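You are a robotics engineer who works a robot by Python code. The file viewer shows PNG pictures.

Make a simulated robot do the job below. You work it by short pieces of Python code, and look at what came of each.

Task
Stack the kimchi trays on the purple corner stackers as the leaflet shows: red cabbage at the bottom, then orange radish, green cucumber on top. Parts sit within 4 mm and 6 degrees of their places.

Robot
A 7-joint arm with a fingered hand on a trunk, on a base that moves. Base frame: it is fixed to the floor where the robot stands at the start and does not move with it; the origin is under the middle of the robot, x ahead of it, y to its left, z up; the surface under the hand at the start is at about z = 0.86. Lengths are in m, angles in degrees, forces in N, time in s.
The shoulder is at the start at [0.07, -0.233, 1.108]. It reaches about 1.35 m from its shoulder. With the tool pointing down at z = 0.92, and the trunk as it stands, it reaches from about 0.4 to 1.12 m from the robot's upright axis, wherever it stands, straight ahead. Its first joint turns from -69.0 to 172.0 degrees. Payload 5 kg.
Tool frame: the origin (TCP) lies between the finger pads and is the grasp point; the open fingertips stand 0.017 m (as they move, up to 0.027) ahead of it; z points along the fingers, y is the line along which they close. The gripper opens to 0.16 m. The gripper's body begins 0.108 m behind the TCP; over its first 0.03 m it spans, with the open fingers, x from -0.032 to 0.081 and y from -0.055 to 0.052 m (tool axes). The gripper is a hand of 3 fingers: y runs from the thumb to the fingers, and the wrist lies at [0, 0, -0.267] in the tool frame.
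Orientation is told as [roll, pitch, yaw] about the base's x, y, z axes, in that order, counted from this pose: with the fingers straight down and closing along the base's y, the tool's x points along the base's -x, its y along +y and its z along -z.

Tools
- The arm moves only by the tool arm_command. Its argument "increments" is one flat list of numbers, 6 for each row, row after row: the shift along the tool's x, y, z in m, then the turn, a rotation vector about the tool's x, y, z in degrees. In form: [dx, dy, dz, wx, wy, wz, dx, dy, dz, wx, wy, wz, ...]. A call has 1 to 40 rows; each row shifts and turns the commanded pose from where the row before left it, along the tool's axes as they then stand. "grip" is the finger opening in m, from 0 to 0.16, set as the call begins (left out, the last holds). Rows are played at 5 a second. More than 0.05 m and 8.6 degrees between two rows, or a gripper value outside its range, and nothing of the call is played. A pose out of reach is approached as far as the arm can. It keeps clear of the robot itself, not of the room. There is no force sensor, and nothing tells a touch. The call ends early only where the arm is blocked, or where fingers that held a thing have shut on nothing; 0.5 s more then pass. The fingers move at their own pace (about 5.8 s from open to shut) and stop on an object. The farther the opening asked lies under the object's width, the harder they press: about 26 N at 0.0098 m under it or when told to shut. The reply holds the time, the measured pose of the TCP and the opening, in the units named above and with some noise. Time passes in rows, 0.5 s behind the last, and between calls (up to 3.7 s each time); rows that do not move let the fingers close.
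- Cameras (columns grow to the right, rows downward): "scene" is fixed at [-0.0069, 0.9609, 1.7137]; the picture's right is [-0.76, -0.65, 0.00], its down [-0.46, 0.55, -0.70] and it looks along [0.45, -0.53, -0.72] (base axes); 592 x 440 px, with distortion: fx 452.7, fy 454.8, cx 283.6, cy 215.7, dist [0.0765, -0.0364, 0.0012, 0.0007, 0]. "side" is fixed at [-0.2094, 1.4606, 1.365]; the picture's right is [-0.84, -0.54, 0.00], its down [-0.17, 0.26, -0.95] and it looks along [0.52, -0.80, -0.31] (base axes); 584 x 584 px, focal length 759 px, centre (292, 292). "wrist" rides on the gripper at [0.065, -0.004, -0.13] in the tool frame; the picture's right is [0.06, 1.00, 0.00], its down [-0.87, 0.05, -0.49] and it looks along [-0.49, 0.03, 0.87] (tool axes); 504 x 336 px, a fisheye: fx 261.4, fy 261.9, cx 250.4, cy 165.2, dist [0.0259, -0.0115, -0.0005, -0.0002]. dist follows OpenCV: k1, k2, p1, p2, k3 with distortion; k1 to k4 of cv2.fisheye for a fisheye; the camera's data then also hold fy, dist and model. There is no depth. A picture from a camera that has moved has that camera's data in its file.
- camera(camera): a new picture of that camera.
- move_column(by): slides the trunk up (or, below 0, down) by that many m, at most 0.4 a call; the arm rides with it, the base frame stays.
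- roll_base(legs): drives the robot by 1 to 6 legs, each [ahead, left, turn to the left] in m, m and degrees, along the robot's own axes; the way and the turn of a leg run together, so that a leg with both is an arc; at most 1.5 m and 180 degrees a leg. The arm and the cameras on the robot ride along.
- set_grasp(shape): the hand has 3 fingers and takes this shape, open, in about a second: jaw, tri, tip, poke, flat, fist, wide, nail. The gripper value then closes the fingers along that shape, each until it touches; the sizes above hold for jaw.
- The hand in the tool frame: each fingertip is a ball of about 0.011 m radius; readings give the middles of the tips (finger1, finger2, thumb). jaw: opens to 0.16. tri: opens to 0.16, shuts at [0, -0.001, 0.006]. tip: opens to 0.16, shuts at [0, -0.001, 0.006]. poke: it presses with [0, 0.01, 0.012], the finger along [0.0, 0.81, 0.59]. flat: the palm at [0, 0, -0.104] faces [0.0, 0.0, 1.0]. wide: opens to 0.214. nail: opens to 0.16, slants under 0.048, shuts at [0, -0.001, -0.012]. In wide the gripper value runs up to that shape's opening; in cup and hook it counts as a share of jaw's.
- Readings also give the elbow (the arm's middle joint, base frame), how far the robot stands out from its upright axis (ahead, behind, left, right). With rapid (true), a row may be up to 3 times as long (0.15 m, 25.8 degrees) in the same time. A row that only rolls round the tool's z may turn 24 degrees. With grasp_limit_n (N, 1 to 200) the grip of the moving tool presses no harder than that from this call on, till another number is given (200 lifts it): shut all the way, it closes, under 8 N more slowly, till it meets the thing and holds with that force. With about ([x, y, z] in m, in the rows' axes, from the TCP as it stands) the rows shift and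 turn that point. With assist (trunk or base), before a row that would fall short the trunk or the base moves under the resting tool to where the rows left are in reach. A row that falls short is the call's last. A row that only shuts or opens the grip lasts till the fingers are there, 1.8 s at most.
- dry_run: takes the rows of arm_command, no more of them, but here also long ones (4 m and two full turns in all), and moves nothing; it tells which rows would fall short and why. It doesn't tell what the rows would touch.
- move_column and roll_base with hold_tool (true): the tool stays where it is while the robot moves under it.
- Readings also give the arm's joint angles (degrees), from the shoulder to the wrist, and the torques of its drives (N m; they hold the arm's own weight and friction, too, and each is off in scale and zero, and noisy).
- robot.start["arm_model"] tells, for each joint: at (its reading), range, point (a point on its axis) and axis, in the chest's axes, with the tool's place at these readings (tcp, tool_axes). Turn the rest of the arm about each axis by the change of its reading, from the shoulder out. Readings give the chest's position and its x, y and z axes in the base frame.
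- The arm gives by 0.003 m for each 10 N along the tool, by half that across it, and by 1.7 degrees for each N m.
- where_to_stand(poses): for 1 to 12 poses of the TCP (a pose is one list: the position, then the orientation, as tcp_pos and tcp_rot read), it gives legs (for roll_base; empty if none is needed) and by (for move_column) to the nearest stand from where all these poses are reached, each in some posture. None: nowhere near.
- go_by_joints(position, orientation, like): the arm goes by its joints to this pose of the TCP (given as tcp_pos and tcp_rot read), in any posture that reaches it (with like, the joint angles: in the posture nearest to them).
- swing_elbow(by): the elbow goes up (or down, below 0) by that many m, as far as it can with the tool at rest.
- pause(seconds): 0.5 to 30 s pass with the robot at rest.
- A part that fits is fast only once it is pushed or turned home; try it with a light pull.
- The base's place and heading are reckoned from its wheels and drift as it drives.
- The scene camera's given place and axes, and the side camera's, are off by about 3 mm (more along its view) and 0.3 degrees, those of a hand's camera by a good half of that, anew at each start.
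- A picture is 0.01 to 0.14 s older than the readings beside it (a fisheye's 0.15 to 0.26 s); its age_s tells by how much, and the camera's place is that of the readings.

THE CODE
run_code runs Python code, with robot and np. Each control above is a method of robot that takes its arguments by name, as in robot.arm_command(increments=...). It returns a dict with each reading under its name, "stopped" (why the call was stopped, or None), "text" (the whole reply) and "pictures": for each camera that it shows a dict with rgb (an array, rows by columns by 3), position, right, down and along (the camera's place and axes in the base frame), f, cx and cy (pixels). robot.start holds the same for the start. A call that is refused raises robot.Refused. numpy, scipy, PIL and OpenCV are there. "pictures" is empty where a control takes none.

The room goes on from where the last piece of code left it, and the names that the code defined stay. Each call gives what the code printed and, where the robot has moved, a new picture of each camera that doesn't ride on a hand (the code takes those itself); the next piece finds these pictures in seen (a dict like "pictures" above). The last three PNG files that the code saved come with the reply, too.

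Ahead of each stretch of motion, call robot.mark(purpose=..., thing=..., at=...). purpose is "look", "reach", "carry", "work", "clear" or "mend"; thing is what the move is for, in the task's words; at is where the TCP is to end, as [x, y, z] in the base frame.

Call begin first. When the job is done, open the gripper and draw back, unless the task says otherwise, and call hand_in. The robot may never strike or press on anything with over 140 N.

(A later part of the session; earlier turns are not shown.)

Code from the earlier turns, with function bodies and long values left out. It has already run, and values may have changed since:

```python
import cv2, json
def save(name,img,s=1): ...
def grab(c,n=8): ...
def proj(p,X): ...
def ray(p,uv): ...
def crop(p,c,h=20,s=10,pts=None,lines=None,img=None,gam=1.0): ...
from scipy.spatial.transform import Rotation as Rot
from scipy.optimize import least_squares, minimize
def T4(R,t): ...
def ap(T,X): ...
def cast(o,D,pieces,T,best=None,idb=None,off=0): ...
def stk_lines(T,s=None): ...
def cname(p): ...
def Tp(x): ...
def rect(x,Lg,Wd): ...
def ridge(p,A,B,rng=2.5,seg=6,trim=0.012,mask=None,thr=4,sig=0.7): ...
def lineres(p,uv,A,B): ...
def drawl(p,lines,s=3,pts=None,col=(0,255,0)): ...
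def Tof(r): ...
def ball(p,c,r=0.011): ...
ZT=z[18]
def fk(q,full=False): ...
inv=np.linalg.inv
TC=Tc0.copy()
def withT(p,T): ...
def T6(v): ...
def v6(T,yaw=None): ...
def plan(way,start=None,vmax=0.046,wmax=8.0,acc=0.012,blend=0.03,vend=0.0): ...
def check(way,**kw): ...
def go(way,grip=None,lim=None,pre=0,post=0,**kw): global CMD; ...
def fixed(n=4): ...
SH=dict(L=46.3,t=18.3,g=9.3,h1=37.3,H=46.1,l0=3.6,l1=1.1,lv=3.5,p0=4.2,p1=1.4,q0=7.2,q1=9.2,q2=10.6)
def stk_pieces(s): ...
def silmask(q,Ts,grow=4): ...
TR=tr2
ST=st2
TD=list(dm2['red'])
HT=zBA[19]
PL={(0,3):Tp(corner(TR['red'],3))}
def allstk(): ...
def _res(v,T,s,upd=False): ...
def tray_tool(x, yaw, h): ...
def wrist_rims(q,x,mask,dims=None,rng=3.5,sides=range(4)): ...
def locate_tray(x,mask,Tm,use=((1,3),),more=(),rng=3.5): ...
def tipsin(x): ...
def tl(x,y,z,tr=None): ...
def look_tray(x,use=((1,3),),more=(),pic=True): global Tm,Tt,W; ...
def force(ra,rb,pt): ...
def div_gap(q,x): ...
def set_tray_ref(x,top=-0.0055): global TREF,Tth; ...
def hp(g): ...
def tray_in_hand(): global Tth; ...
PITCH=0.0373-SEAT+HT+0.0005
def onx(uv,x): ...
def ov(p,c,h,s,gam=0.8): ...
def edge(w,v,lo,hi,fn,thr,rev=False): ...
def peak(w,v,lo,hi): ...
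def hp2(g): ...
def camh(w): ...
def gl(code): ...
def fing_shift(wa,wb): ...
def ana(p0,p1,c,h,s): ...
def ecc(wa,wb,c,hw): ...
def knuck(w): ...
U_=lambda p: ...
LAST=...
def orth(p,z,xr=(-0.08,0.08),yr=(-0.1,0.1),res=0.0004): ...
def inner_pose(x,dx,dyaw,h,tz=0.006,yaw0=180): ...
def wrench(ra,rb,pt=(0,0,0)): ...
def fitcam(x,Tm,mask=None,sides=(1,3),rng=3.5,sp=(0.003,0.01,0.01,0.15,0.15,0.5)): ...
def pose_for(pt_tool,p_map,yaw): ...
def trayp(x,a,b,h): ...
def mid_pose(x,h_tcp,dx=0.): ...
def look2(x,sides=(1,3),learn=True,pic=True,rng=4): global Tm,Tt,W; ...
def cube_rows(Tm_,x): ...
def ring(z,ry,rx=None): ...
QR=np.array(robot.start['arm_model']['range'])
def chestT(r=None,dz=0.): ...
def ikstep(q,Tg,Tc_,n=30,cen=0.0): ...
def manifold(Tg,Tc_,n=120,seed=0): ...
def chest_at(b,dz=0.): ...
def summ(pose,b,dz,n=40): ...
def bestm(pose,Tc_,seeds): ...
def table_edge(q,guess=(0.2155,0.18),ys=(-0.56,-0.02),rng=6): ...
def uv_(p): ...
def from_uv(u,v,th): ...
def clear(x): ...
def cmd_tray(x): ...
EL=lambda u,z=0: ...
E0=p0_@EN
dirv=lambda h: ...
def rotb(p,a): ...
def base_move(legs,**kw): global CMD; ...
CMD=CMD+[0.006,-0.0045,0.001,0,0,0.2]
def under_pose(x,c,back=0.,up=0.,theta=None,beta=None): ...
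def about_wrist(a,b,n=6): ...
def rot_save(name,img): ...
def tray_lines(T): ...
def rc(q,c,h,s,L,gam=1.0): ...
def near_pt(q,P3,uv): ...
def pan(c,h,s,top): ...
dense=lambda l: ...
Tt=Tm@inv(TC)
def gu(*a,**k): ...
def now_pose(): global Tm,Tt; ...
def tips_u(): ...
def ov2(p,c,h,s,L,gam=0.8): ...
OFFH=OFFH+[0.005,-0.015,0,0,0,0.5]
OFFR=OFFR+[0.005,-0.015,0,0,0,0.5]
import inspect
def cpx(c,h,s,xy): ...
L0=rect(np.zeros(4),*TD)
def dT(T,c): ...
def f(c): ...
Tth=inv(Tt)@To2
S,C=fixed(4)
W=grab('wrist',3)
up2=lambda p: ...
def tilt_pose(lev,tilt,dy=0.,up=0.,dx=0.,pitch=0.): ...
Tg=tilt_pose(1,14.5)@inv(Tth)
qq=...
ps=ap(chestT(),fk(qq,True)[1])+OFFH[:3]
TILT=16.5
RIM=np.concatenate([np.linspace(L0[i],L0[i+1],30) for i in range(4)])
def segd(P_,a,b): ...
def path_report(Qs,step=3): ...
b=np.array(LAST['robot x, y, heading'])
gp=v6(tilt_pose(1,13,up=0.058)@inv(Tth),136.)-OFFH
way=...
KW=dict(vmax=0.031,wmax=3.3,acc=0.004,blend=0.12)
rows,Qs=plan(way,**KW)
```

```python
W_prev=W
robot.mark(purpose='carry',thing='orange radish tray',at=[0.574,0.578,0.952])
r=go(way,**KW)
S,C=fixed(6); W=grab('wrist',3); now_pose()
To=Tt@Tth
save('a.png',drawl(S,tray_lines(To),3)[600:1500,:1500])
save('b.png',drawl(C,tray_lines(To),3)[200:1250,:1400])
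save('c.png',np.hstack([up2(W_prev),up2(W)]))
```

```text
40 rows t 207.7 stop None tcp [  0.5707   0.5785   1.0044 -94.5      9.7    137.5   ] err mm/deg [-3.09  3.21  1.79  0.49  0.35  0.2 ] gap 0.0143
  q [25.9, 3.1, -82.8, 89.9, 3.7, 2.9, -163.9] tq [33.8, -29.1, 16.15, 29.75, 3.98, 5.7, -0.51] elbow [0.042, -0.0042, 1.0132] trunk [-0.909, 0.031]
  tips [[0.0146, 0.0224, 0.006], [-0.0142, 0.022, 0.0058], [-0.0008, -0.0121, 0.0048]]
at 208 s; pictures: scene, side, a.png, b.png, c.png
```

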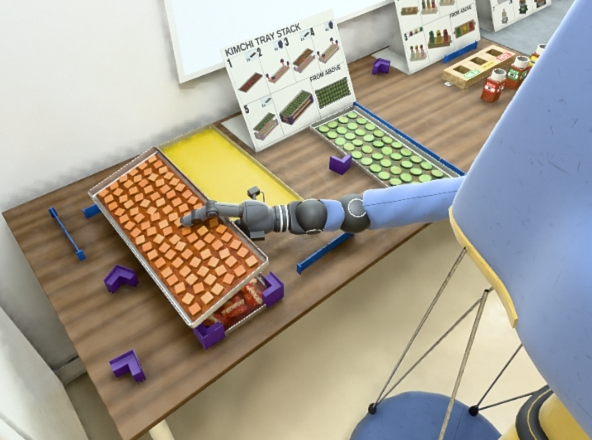

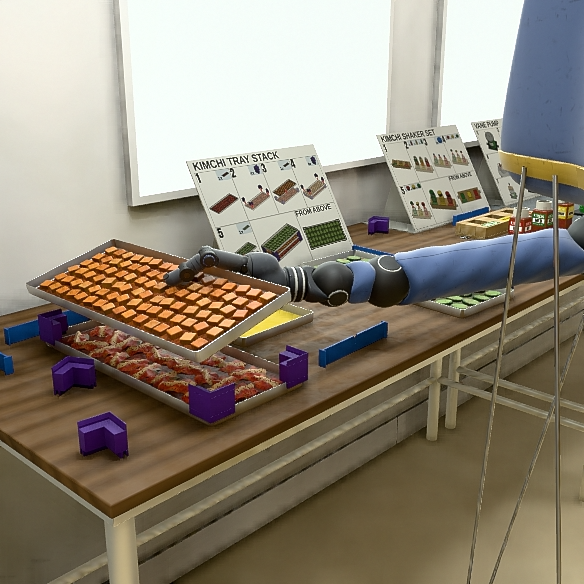

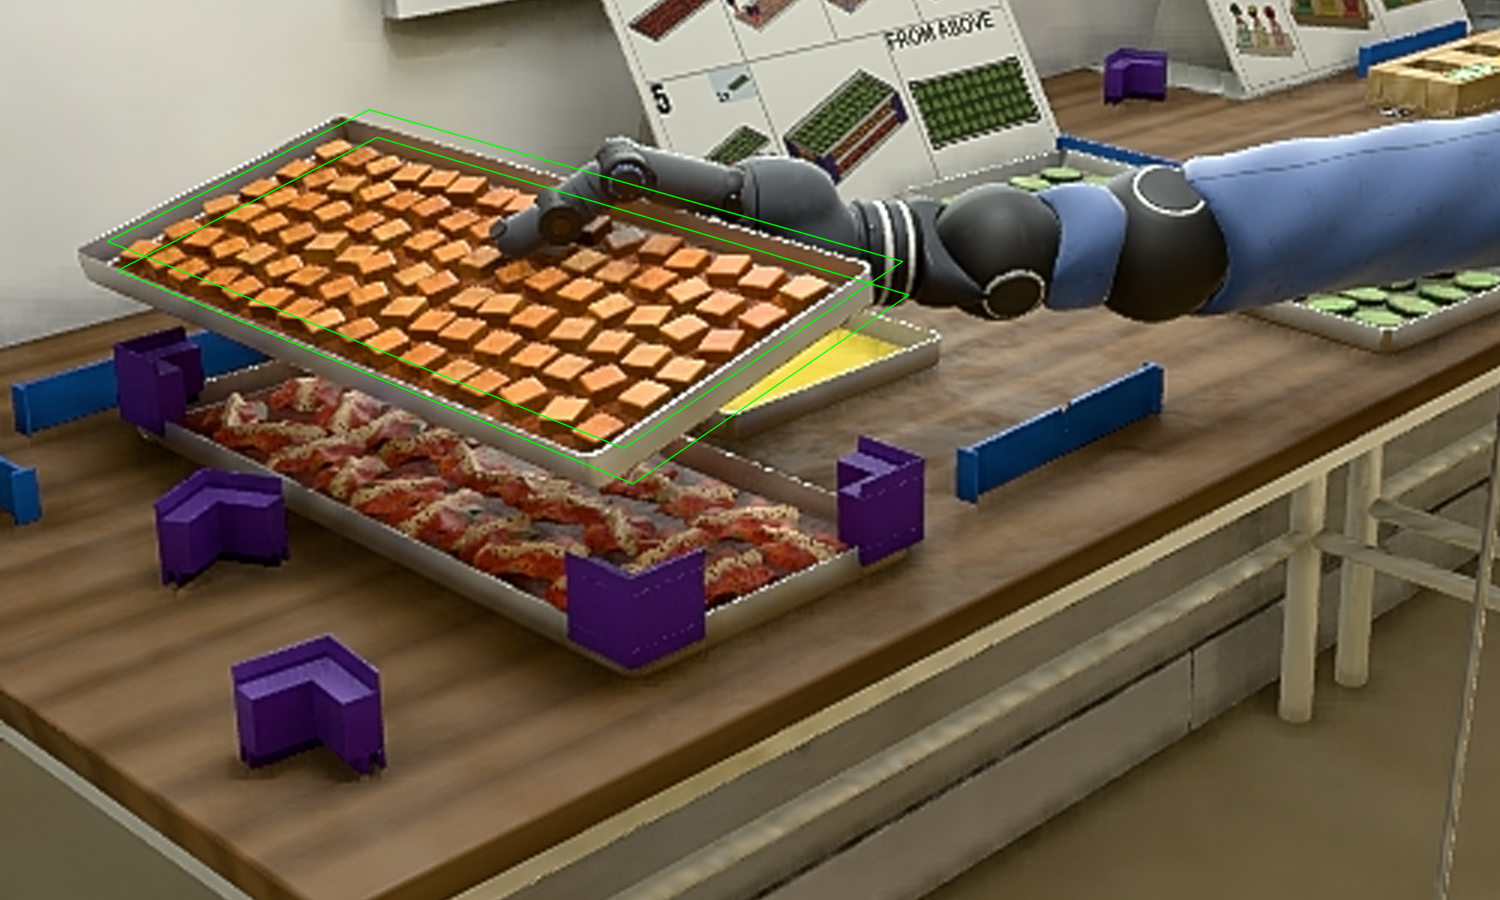

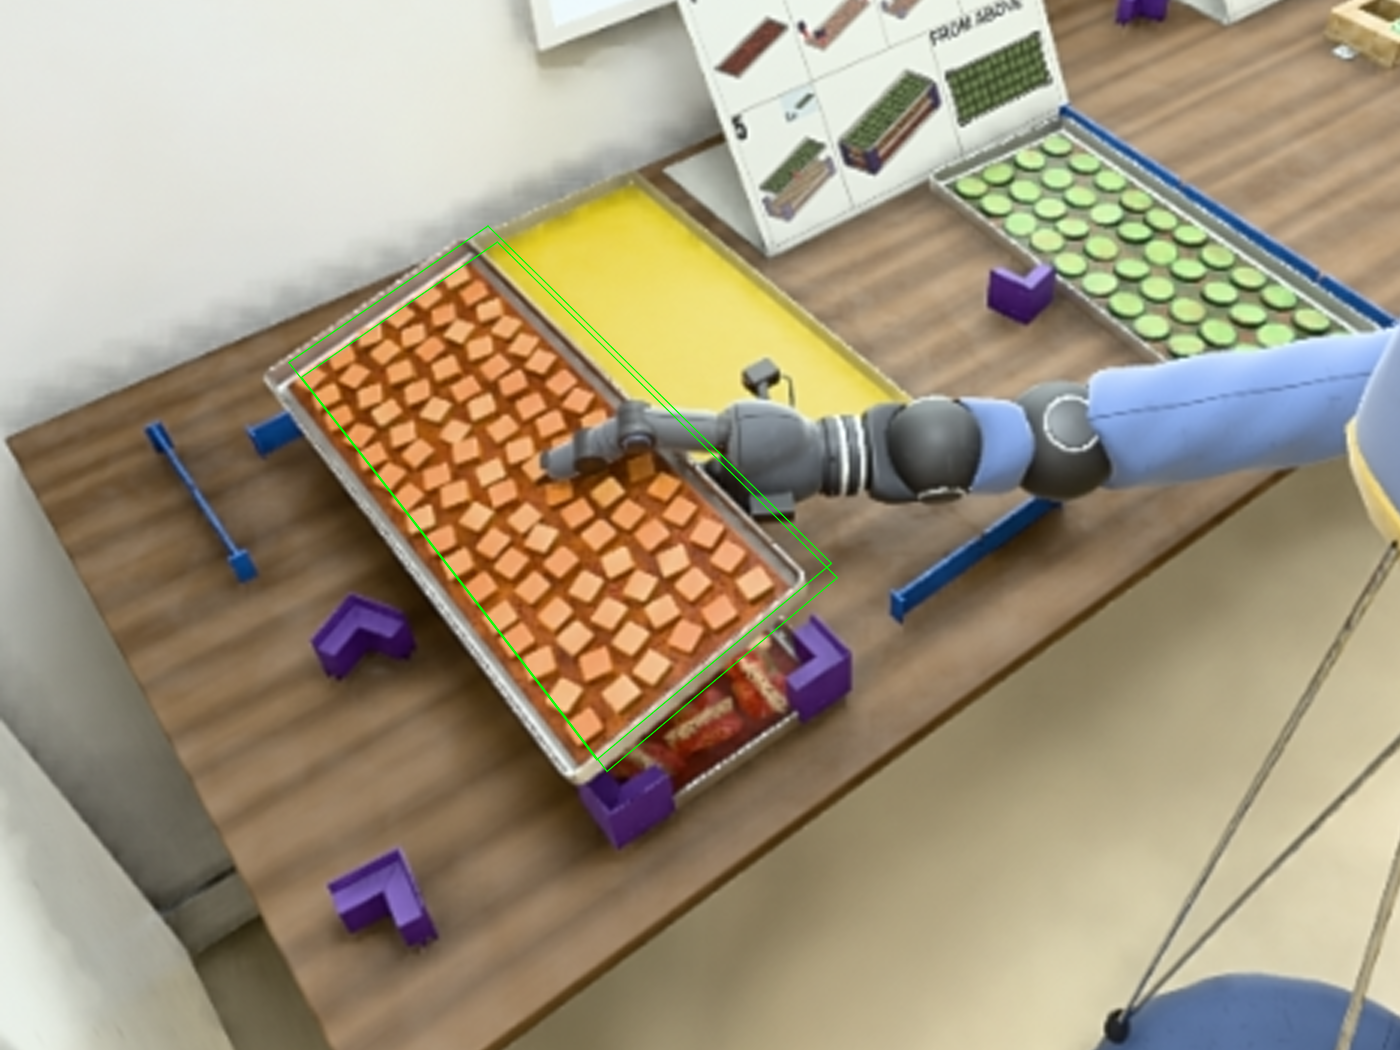

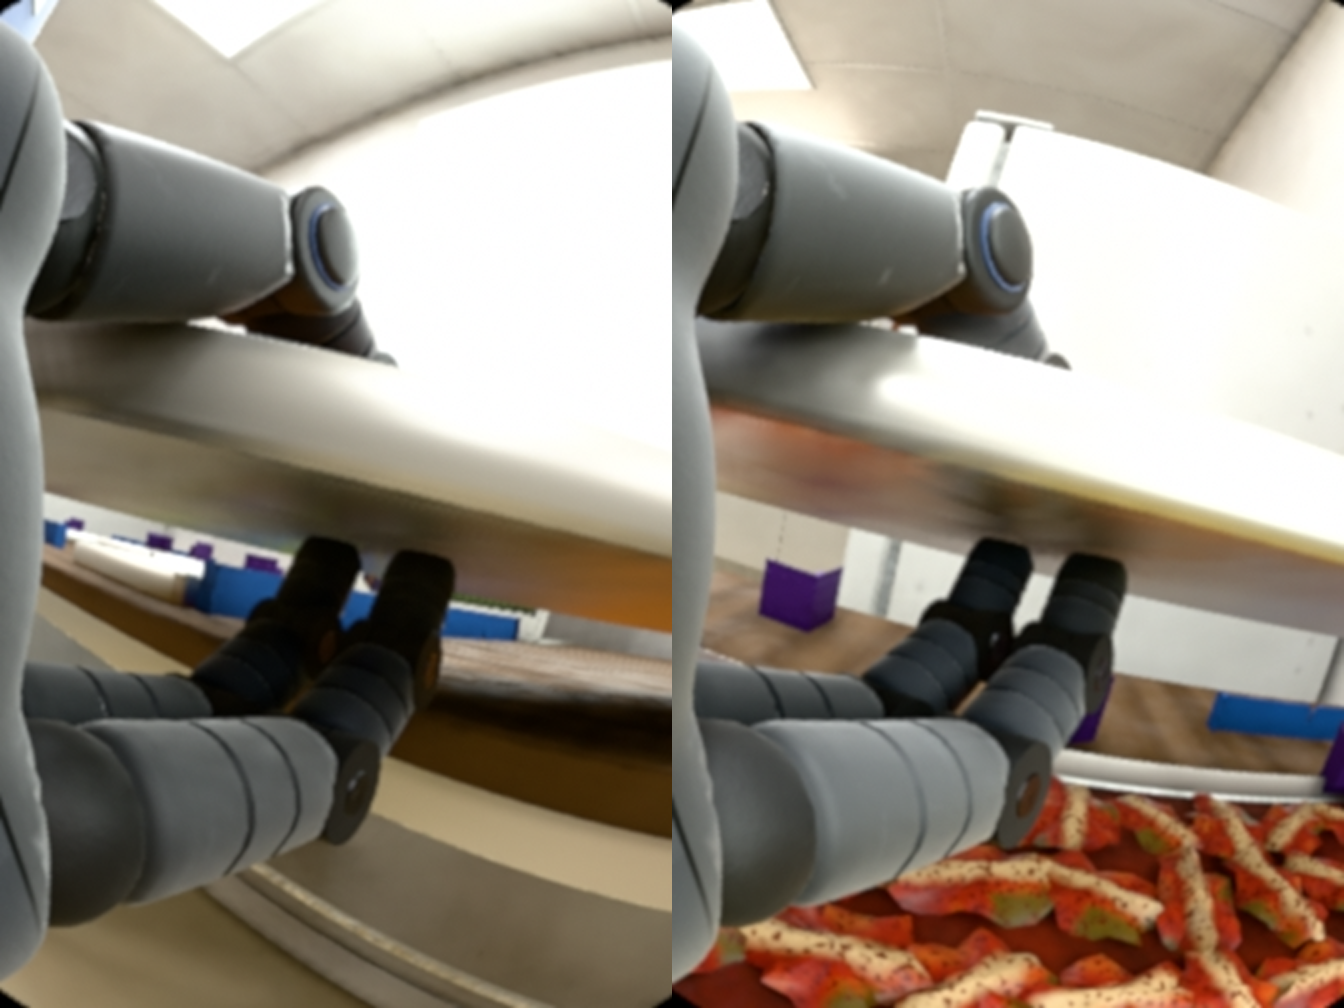

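```python
TRED=Tp(TR['red'])
def inred(P_): return (ap(inv(TRED),P_)+[0,0,HT])*1e3
def hand_spheres(T,tips=None):
    out=[]
    for (a,b_,r_) in [((0,-12,5),(0,-28,-15),14),((0,-28,-15),(0,-48,-55),17),((0,-48,-55),(0,-35,-112),17),((0,-15,-125),(0,-10,-160),42),((0,0,-160),(0,0,-360),45),((65,-4,-135),(65,-4,-140),22),((-40,0,-125),(-40,0,-150),18)]:
        for t in np.linspace(0,1,8): out.append((ap(T,[(np.array(a)*(1-t)+np.array(b_)*t)*1e-3])[0],r_*1e-3))
    return out
def handmask(p,T):
    m=np.ones(p['rgb'].shape[:2],np.uint8)
    if T is None: return m>0
    for c_,r_ in hand_spheres(T):
        uv=proj(p,[c_])[0]; cv2.circle(m,(int(round(uv[0])),int(round(uv[1]))),int(r_*p['f']/((c_-p['position'])@p['along'])+3),0,-1)
    return m>0
def tray6(T,Th=None,stk=(),rng=2.0,skp=(),verb=True,prior=None,ret=False):
    mks=[handmask(p,Th)&(silmask(p,stk,2) if len(stk) else True) for p in (S,C)]; T0=T
    for k in range(3):
        l=ap(T,L0); ob=[(p,i,ridge(p,l[i],l[i+1],rng=rng if k==0 else 1.0,mask=mk,thr=8)) for p,mk in zip((S,C),mks) for i in range(4) if (cname(p),i) not in skp]
        def f(c):
            l=ap(dT(T0,c),L0); return np.r_[np.concatenate([lineres(p,uv,l[i],l[i+1]) for p,i,uv in ob])/0.15,c/np.array(prior or [0.02]*3+[5]*3)]
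        so=least_squares(f,np.zeros(6),loss='soft_l1',x_scale=[1e-3]*3+[.3]*3); T=dT(T0,so.x)
    l=ap(T,L0)
    if verb: print('change',np.round(so.x*[1e3,1e3,1e3,1,1,1],2),[(cname(p)[:2],i,len(uv),round(float(np.median(lineres(p,uv,l[i],l[i+1]))),2)) for p,i,uv in ob if len(uv)])
    return (T,ob) if ret else T
def seat_err(T,lev):
    X=inv(TRED)@T; e=Rot.from_matrix(X[:3,:3]).as_euler('xyz',degrees=True)
    B=inred(ap(T,L0[:4]-[0,0,HT]))-L0[:4]*1e3-[0,0,PITCH*lev*1e3]
    print('tilt %.2f pitch %.2f yaw %.2f'%(-e[0],e[1],e[2]),' bottom corners off their seats:',{n:np.round(b_,1).tolist() for n,b_ in zip(('FL','FR','NR','NL'),B)}); return B,e
obs=[(S,0,(26.3,283.0)),(S,1,(113.7,238)),(S,2,(290.3,288)),(S,3,(195.7,352.3)),(C,0,(87.3,192.3)),(C,1,(155,145.7)),(C,2,(268,259)),(C,3,(190.3,325.7))]
c=least_squares(lambda c:np.concatenate([proj(p,[ap(dT(To,c),L0)[i]])[0]-uv for p,i,uv in obs]),np.zeros(6),x_scale=[1e-3]*3+[1]*3).x
To2=dT(To,c); seat_err(To2,1)
To3,ob=tray6(To2,To2@inv(Tth),ret=True); seat_err(To3,1)
To4=tray6(To2,To2@inv(Tth),skp=[('scene',3)]); seat_err(To4,1)
Th=To3@inv(Tth); print('hand in map',np.round(v6(Th,137),4),'minus reading',np.round(v6(Th,137)-v6(Tof(LAST),137),4))
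ex=lambda p:[ball(p,ap(Th,[LAST['fingertips'][2]])[0]),ball(p,ap(Th,[[0,0,-0.267]])[0],0.04),ball(p,(Th@TC)[:3,3],0.005)]
save('a.png',drawl(S,tray_lines(To3)+ex(S),4,pts=np.vstack([uv for p,i,uv in ob if p is S]))[880:1750,:1600])
save('b.png',drawl(C,tray_lines(To3)[:1]+ex(C),5,pts=np.vstack([uv for p,i,uv in ob if p is C]))[650:1780,350:1900])
q=withT(W,Th@TC); rot_save('c.png',drawl(q,tray_lines(To3)+[rect(TR['red'],*TD)]+sum([stk_lines(T_) for T_ in allstk()],[]),3))
```

```text
tilt 14.31 pitch 0.26 yaw 0.04  bottom corners off their seats: {'FL': [-4.0, 20.1, 53.5], 'FR': [-3.6, 26.1, 100.8], 'NR': [-3.6, 25.8, 102.9], 'NL': [-4.0, 19.8, 55.5]}
change [-0.35  0.68  1.04 -0.17 -0.21  0.15] [('si', 0, 14, -0.38), ('si', 1, 10, 0.1), ('si', 2, 10, 0.15), ('si', 3, 29, -0.1), ('sc', 0, 11, 0.09), ('sc', 1, 13, -0.46), ('sc', 2, 15, -0.11), ('sc', 3, 26, -0.0)]
tilt 14.48 pitch 0.10 yaw 0.24  bottom corners off their seats: {'FL': [-4.5, 21.7, 54.7], 'FR': [-3.6, 27.8, 102.6], 'NR': [-3.6, 25.9, 103.4], 'NL': [-4.5, 19.8, 55.5]}
change [-0.58  0.97  1.25 -0.15 -0.2   0.18] [('si', 0, 14, -0.33), ('si', 1, 10, 0.04), ('si', 2, 10, 0.1), ('si', 3, 29, -0.09), ('sc', 0, 11, 0.09), ('sc', 1, 13, -0.59), ('sc', 2, 15, -0.1)]
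tilt 14.46 pitch 0.11 yaw 0.26  bottom corners off their seats: {'FL': [-4.8, 22.2, 54.8], 'FR': [-3.8, 28.2, 102.7], 'NR': [-3.8, 26.2, 103.5], 'NL': [-4.8, 20.1, 55.7]}
hand in map [  0.5919   0.583    0.9929 -93.7968  10.0689 138.6599] minus reading [ 0.0212  0.0045 -0.0115  0.7032  0.3689  1.1599]
at 208 s; pictures: a.png, b.png, c.png
```

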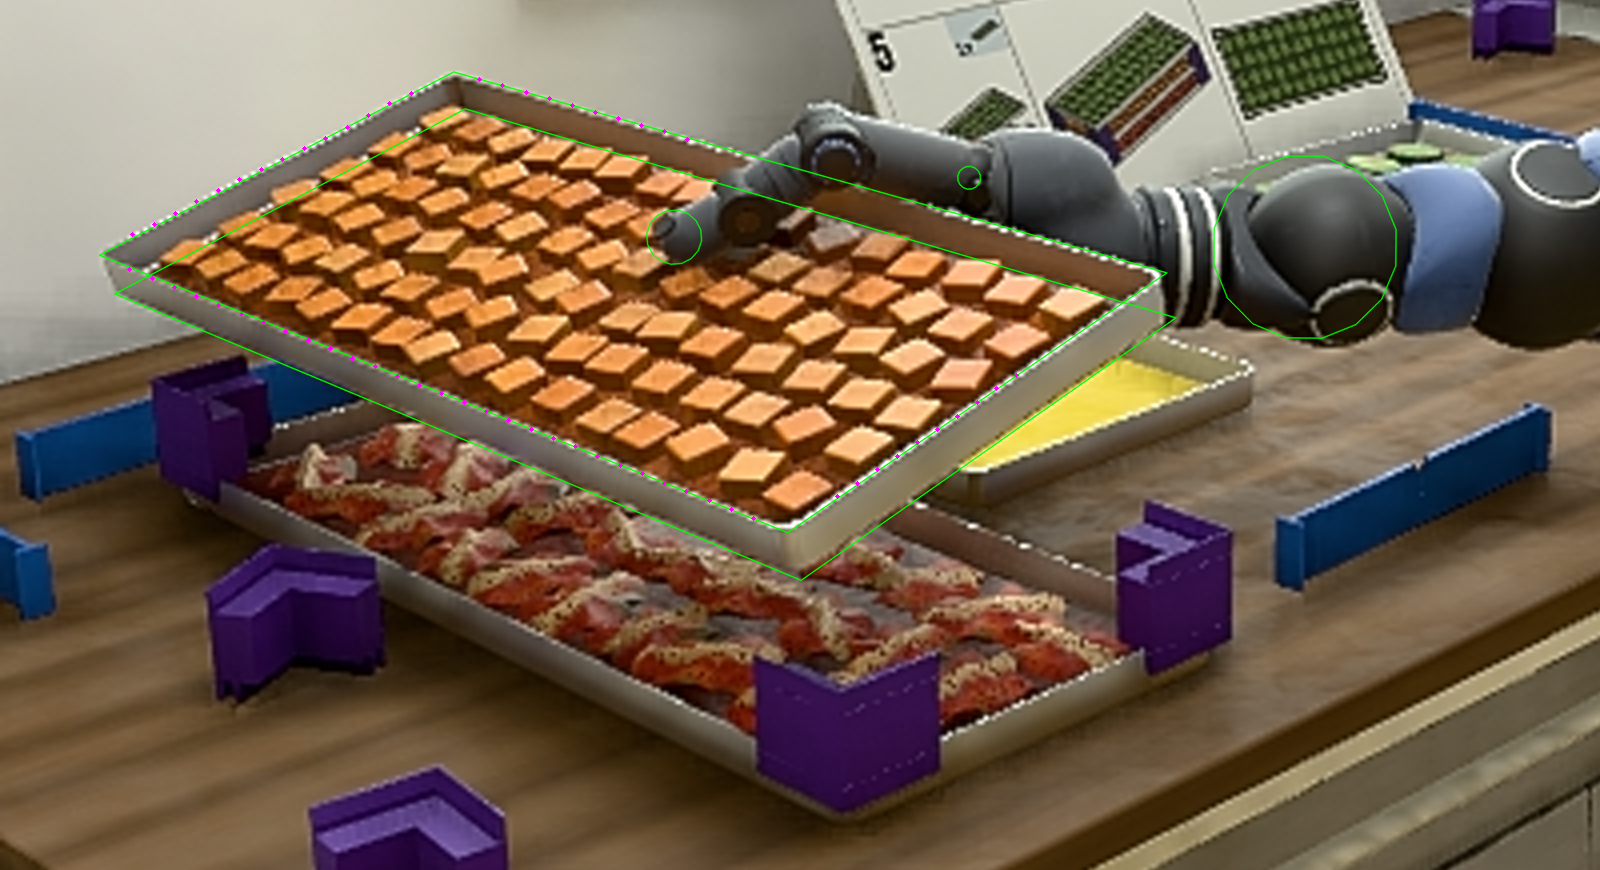

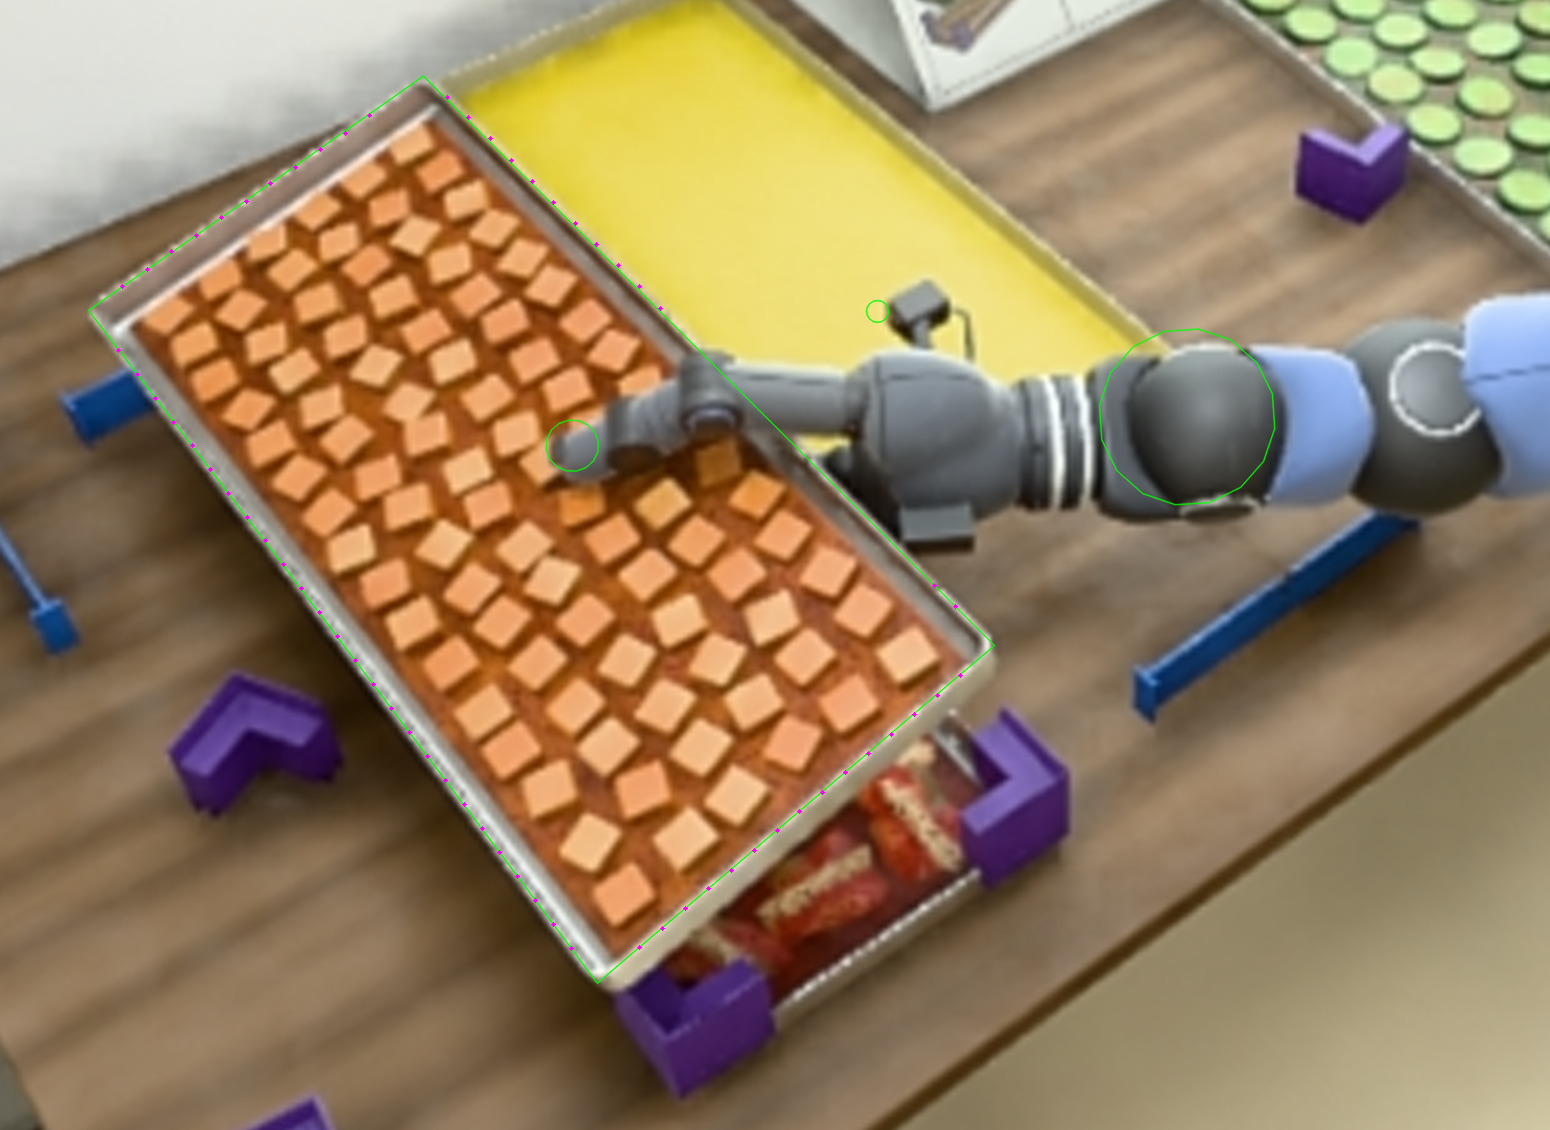

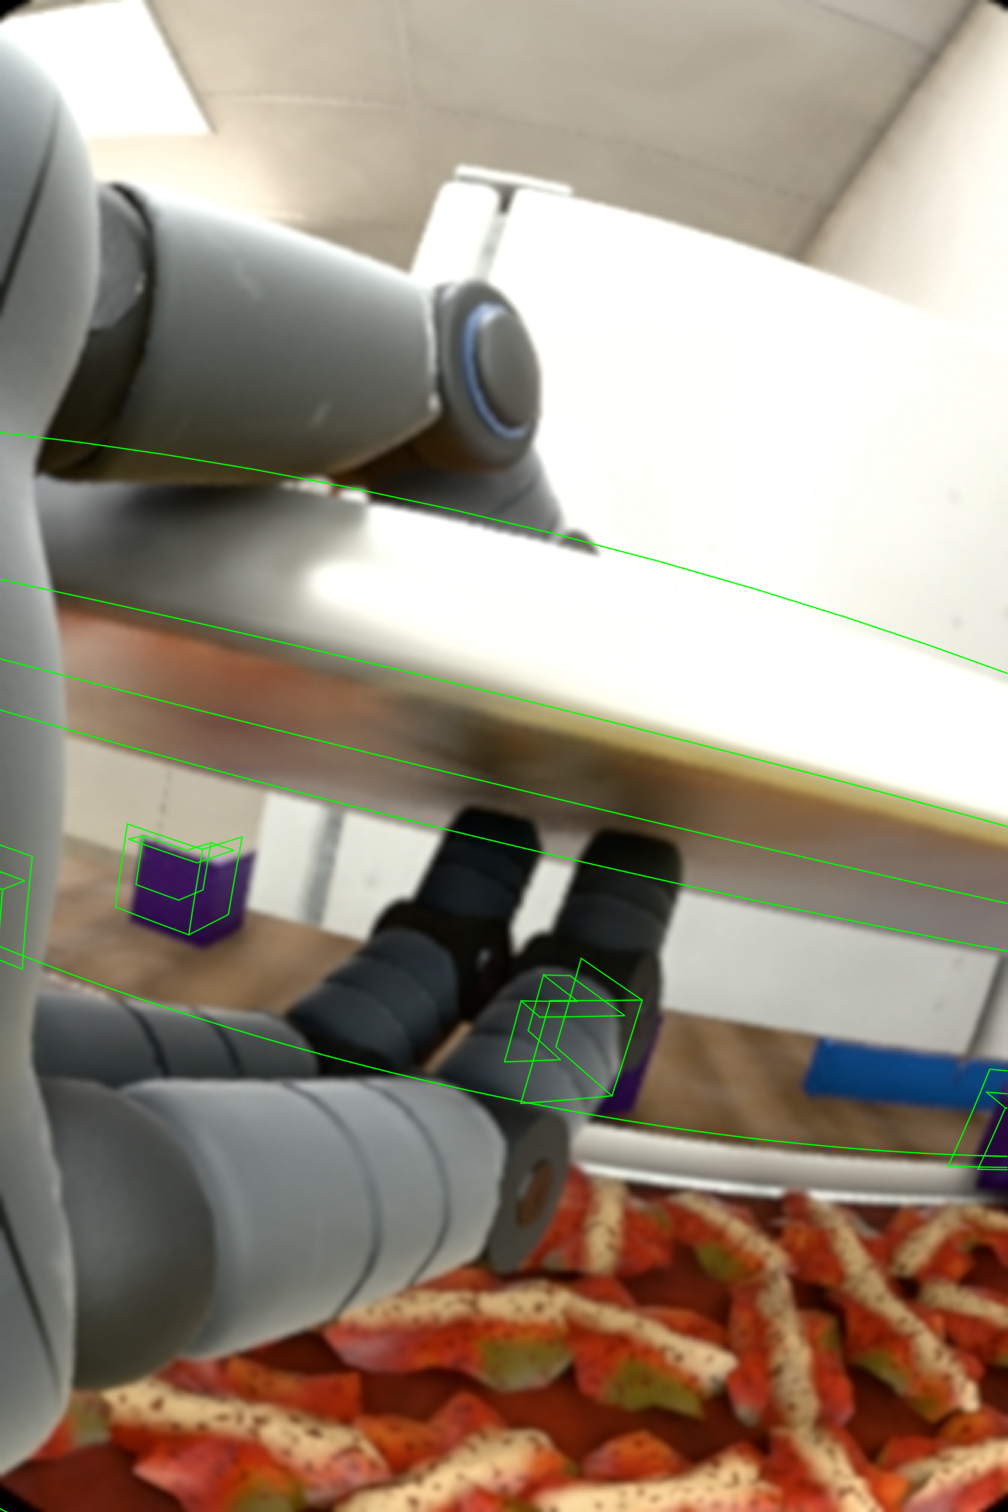

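```python
def unrot(P_,s=3): P_=np.array(P_,float); return (np.c_[P_[:,1],336*s-1-P_[:,0]]+0.5)/s-0.5
sl=stk_lines(Tp(ST[3])); q=withT(W,Th@TC); P3=np.vstack(sl[:2]); uv3=unrot([(139,840),(215,868),(255,850),(130,918),(203,946),(243,925)])
if proj(q,P3[:1])[0][1]<proj(q,P3[2:3])[0][1]: P3=P3[[2,1,0,5,4,3]]
lr=rect(TR['red'],TD[0],TD[1]+0.001); lo=tray_lines(To3)
u_red=unrot([(590,1123),(800,1148),(970,1158)]); u_top=unrot([(380,502),(480,524),(600,555)]); u_far=unrot([(70,738),(260,790),(420,830),(690,892),(1000,950)])
rdv=v6(Tof(LAST),137)
def f(c):
    T_=T6(v6(Th,137)+c); q=withT(W,T_@TC)
    return np.r_[(proj(q,P3)-uv3).ravel()/0.7,lineres(q,u_red,lr[3],lr[4])/0.7,lineres(q,u_top,lo[0][1],lo[0][2])/4,lineres(q,u_far,lo[1][3],lo[1][4])/1.5,(v6(T_,137)-rdv-[0,0,0,0,0,0.9])[3:]/0.5,
                 (proj(C,ap(T_,[LAST['fingertips'][2]]))[0]-((np.array([350+577,650+456])+.5)/5-.5))/0.7,(proj(S,ap(T_,[LAST['fingertips'][2]]))[0]-((np.array([681,880+237])+.5)/4-.5))/0.7]
so=least_squares(f,np.zeros(6),x_scale=[1e-3]*3+[.3]*3); print(np.round(so.x*[1e3,1e3,1e3,1,1,1],2),np.round(so.fun,1))
Th=T6(v6(Th,137)+so.x); Tth=inv(Th)@To3; print(np.round(Tth,4)); OFFR_pick,OFFH_pick=OFFR.copy(),OFFH.copy()
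OFFR=v6(Th,137)-rdv; OFFH=v6(Th,137)-CMD; print(np.round(OFFR,4),np.round(OFFH,4))
print('tips in tray',np.round((ap(inv(Tth),np.array(LAST['fingertips']))+[0,0,HT])*1e3,1))
q=withT(W,Th@TC); rot_save('c.png',drawl(q,tray_lines(To3)+[rect(TR['red'],*TD)]+sum([stk_lines(T_) for T_ in allstk()],[]),3))
```

```text
[-7.57  3.25  1.59 -0.09 -0.63  0.14] [-1.2 -0.3 -2.5 -0.7 -0.4 -0.1  1.5  0.9  1.2 -0.   1.1  0.6  0.7 -0.3 -0.3  0.  -0.  -0.2 -0.6 -0.4 -0.3 -0.  -0.4  1.2 -0.5  0.8  0.1 -0.3  0.5  0.2]
[[ 0.8474 -0.5298  0.034   0.0096]
 [ 0.1769  0.2214 -0.959   0.0033]
 [ 0.5006  0.8187  0.2813  0.0392]
 [ 0.      0.      0.      1.    ]]
[ 0.0137  0.0078 -0.0099  0.6178 -0.261   1.295 ] [ 0.0106  0.011  -0.0082  1.1113  0.0865  1.496 ]
tips in tray [[ -9.  -25.6  -8. ]
 [-33.5 -10.6  -8.6]
 [-28.7 -26.1  24.3]]
at 208 s; pictures: c.png
```

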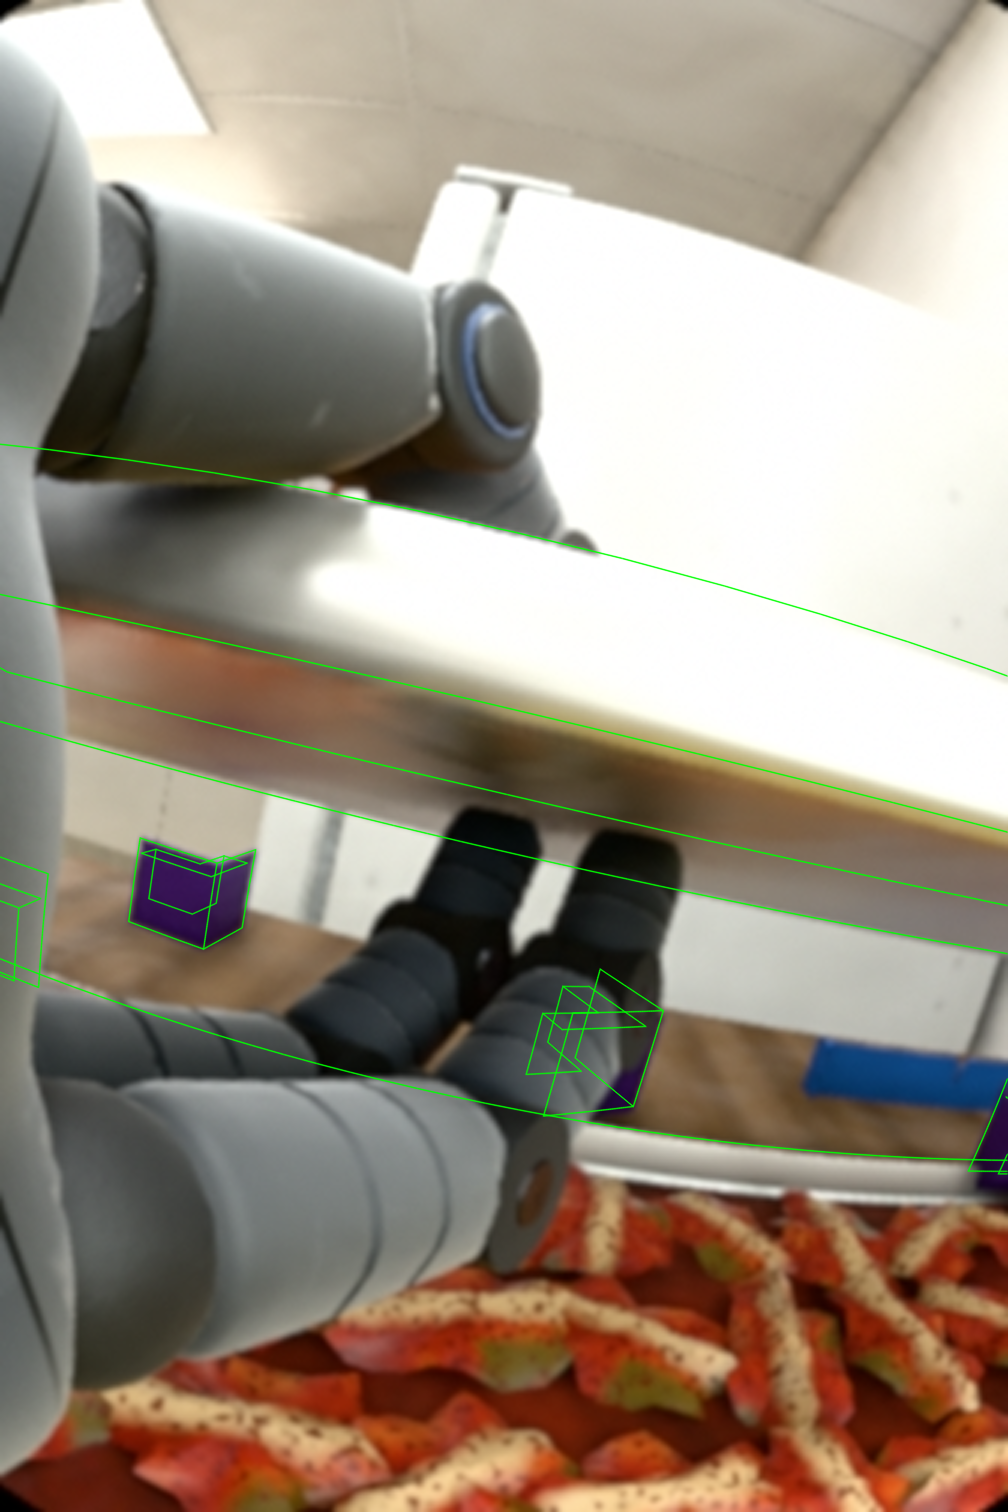

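```python
FY=np.array([19,36,90.]); FK_=np.array([[52,-54],[59,-57],[68,-61.]]); FD_=np.array([[36,-12],[50,-14],[85,-20.]])
def fjoints(ty):
    pv=lambda A:np.array([np.polyval(np.polyfit(FY,A[:,j],2),ty) for j in range(2)])
    return np.array([[35,-112],pv(FK_),pv(FD_),[ty,6.]])
FR_=np.array([13.5,12.5,11.5,10.5])
def fchain(T,ty,n=12):
    J_=fjoints(ty); P_=np.concatenate([np.linspace(J_[i],J_[i+1],n) for i in range(3)]); r_=np.concatenate([np.linspace(FR_[i],FR_[i+1],n) for i in range(3)])
    return np.vstack([ap(T,np.c_[np.full(len(P_),x_),P_]*1e-3) for x_ in (15,-15)]),np.r_[r_,r_]
def arm_pts(cmd):
    qq=np.array(LAST['joint angles']); T_a=chestT()@fk(qq); D_=Th_now@inv(T_a)   # chest model -> map
    qq,e=ikstep(qq,inv(D_)@T6(cmd),chestT(),20); return inred(ap(D_@chestT(),fk(qq,True)[1])),qq
Th_now=Th
for tilt in (14,15,16,17):
    Tg=tilt_pose(1,tilt,dy=-0.0025)@inv(Tth); P_,r_=fchain(Tg,22); B=inred(P_); k=(B[:,2]-r_).argmin(); v=v6(Tg,137); ps,qq=arm_pts(v)
    print(tilt,np.round(v,4),'tool h',round((v[2]-ZT)*1e3,1),'lowest finger',np.round(B[k]-[0,0,r_[k]],1),'wrist',np.round(ps[5]),'J5',np.round(ps[4]))
ps,qq=arm_pts(v6(Th,137)); pm=ap(TRED,ps*1e-3-[0,0,HT])
save('a.png',drawl(S,[ball(S,pm[4],0.047),ball(S,pm[5],0.04),ball(S,pm[6],0.03)],4)[900:1600,900:2336])
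save('b.png',drawl(C,[ball(C,pm[4],0.047),ball(C,pm[5],0.04),ball(C,pm[6],0.03)],5)[800:1400,1000:2400])
```

```text
14 [  0.5839   0.5624   0.9384 -94.3528   9.2746 138.4805] tool h 89.7 lowest finger [-58.9 -64.2  18.1] wrist [-162. -254.   70.] J5 [-215. -332.   77.]
15 [  0.584    0.5632   0.9404 -93.4814   9.7861 138.6247] tool h 91.7 lowest finger [-58.9 -64.5  20.9] wrist [-162. -253.   76.] J5 [-214. -332.   82.]
16 [  0.5841   0.5639   0.9424 -92.6074  10.2954 138.7771] tool h 93.7 lowest finger [-58.9 -64.8  23.7] wrist [-162. -253.   82.] J5 [-213. -332.   88.]
17 [  0.5843   0.5647   0.9444 -91.7306  10.8023 138.9377] tool h 95.8 lowest finger [-58.9 -65.   26.4] wrist [-162. -252.   88.] J5 [-212. -332.   93.]
at 208 s; pictures: a.png, b.png
```

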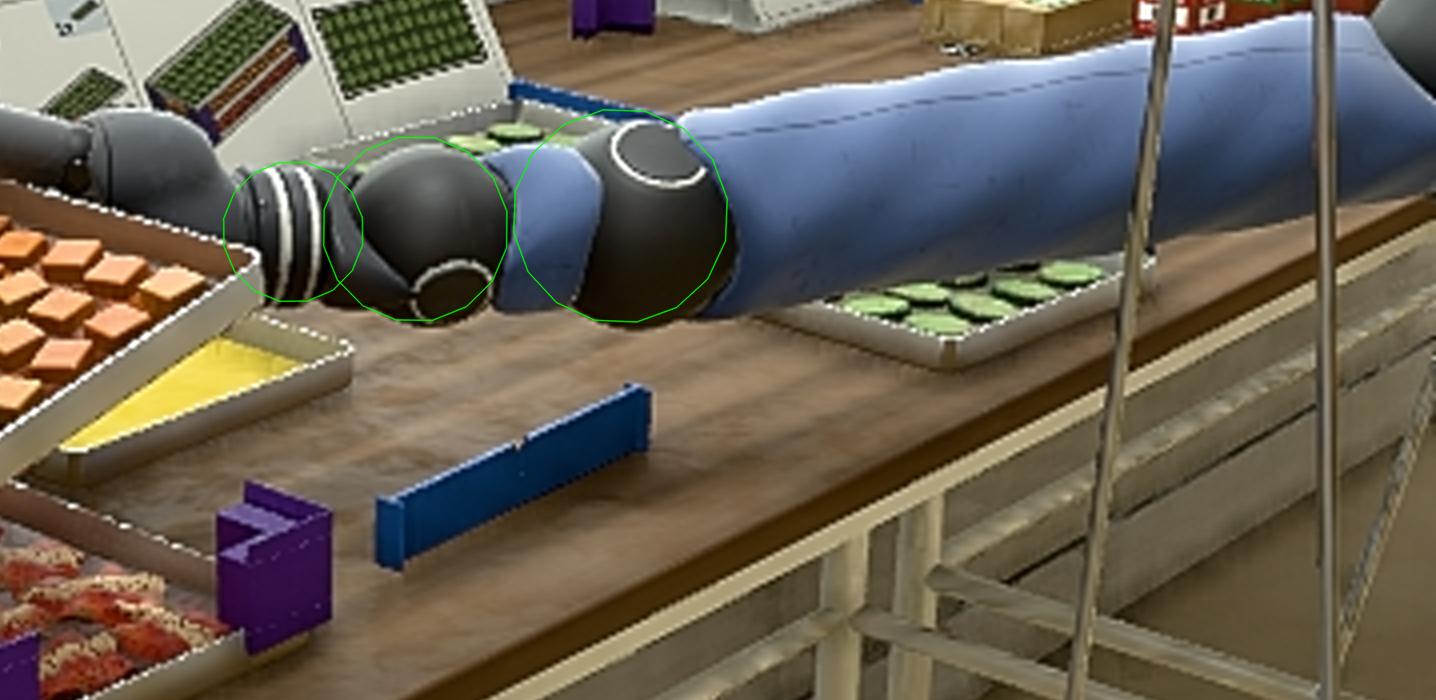

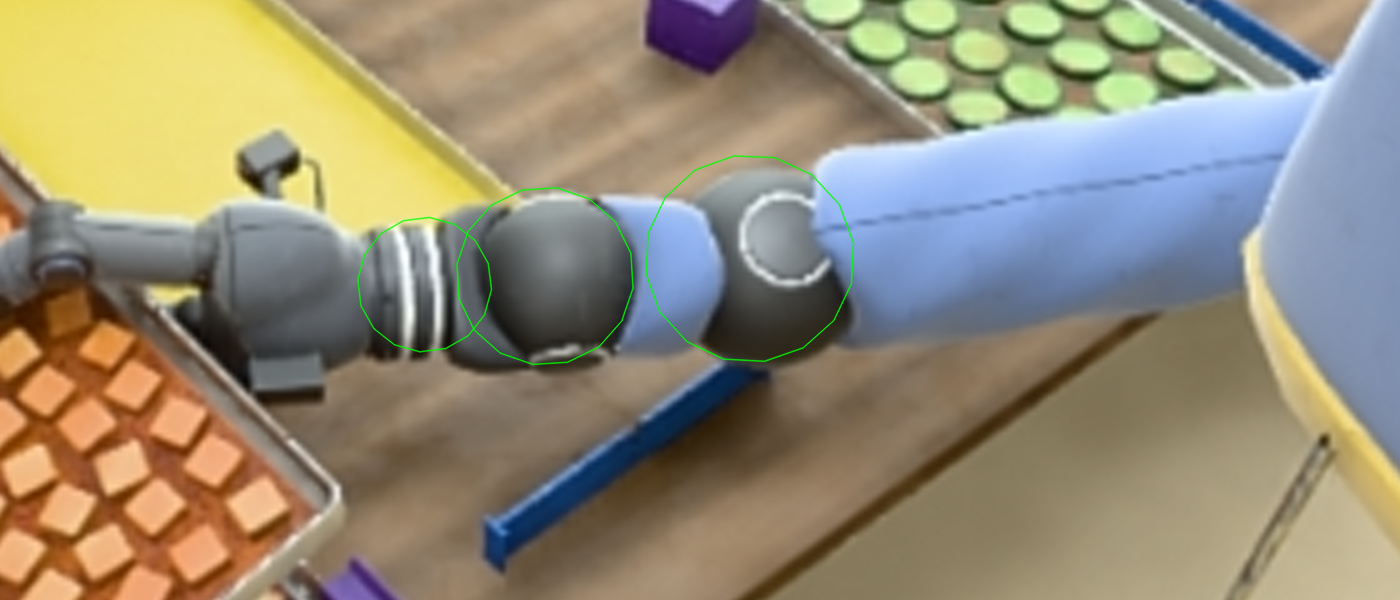

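```python
To=To3
def cmd_to(Tg,Th_=None): return v6(T6(CMD)@inv(Th if Th_ is None else Th_)@Tg,CMD[5])
def see(lev,guess,rigid=True,n=6,rng=2.0):
    global S,C,W,To,Th,Th_now,W_prev
    W_prev=W; S,C=fixed(n); W=grab('wrist',3); Hh=T6(v6(Tof(LAST),CMD[5])+OFFR)
    To=tray6(guess,Hh,stk=[PL[k] for k in PL if k[0]==lev-1 and (k[1] in (0,3) or not rigid) and inred(ap(guess,L0))[k[1],2]<PITCH*lev*1e3+25 and False],rng=rng); out=seat_err(To,lev)
    Th=To@inv(Tth) if rigid else Hh; Th_now=Th; print('hand minus reading',np.round((v6(Th,CMD[5])-v6(Tof(LAST),CMD[5]))*[1e3,1e3,1e3,1,1,1],2))
    ims=[]
    for i in (0,3,2,1):
        g=PL[(lev-1,i)]; ims.append(np.vstack([crop(p,proj(p,ap(g,[.02,.02,.04]))[0],30,7,gam=0.7) for p in (S,C)]))
    save('a.png',np.hstack(ims)); save('b.png',drawl(S,[],4)[880:1750,:1700]); save('c.png',np.hstack([up2(W_prev),up2(W)])); return out
Tgo=tilt_pose(1,17,dy=-0.0025,up=0.014); g=cmd_to(Tgo@inv(Tth)); print(np.round(g-CMD,4))
mid=CMD+(g-CMD)*[1,1,0.7,1,1,1]
r=go([mid,g],acc=0.002,vmax=0.010,wmax=1.5,post=1)
B,e=see(1,Tgo)
```

```text
[-0.0001 -0.021  -0.0363  2.1467  1.3657  0.1157]
11 rows t 210.7 stop None tcp [  0.5717   0.5587   0.9677 -93.      10.7    137.7   ] err mm/deg [-1.96  4.42  1.43 -0.15 -0.02  0.29] gap 0.0147
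  q [28.4, 4.7, -86.7, 87.8, 7.0, 4.8, -161.8] tq [35.51, -27.16, 16.09, 29.4, 4.41, 5.41, -0.52] elbow [0.0516, -0.0257, 1.0242] trunk [-0.909, 0.031]
  tips [[0.0146, 0.0224, 0.006], [-0.0142, 0.022, 0.0058], [0.0002, -0.0113, 0.0036]]
change [-0.46  1.27 -0.4   0.98  0.11  0.53] [('si', 0, 14, -0.2), ('si', 1, 11, 0.11), ('si', 2, 11, 0.12), ('si', 3, 29, -0.1), ('sc', 0, 11, 0.09), ('sc', 1, 13, -0.37), ('sc', 2, 14, -0.19), ('sc', 3, 25, -0.02)]
tilt 16.02 pitch 0.26 yaw 0.47  bottom corners off their seats: {'FL': [-1.4, 1.3, 13.7], 'FR': [0.4, 8.7, 66.6], 'NR': [0.4, 4.9, 68.7], 'NL': [-1.4, -2.5, 15.8]}
hand minus reading [ 12.54   6.89 -10.39   0.54  -0.62   1.58]
at 211 s; pictures: scene, side, a.png, b.png, c.png
```

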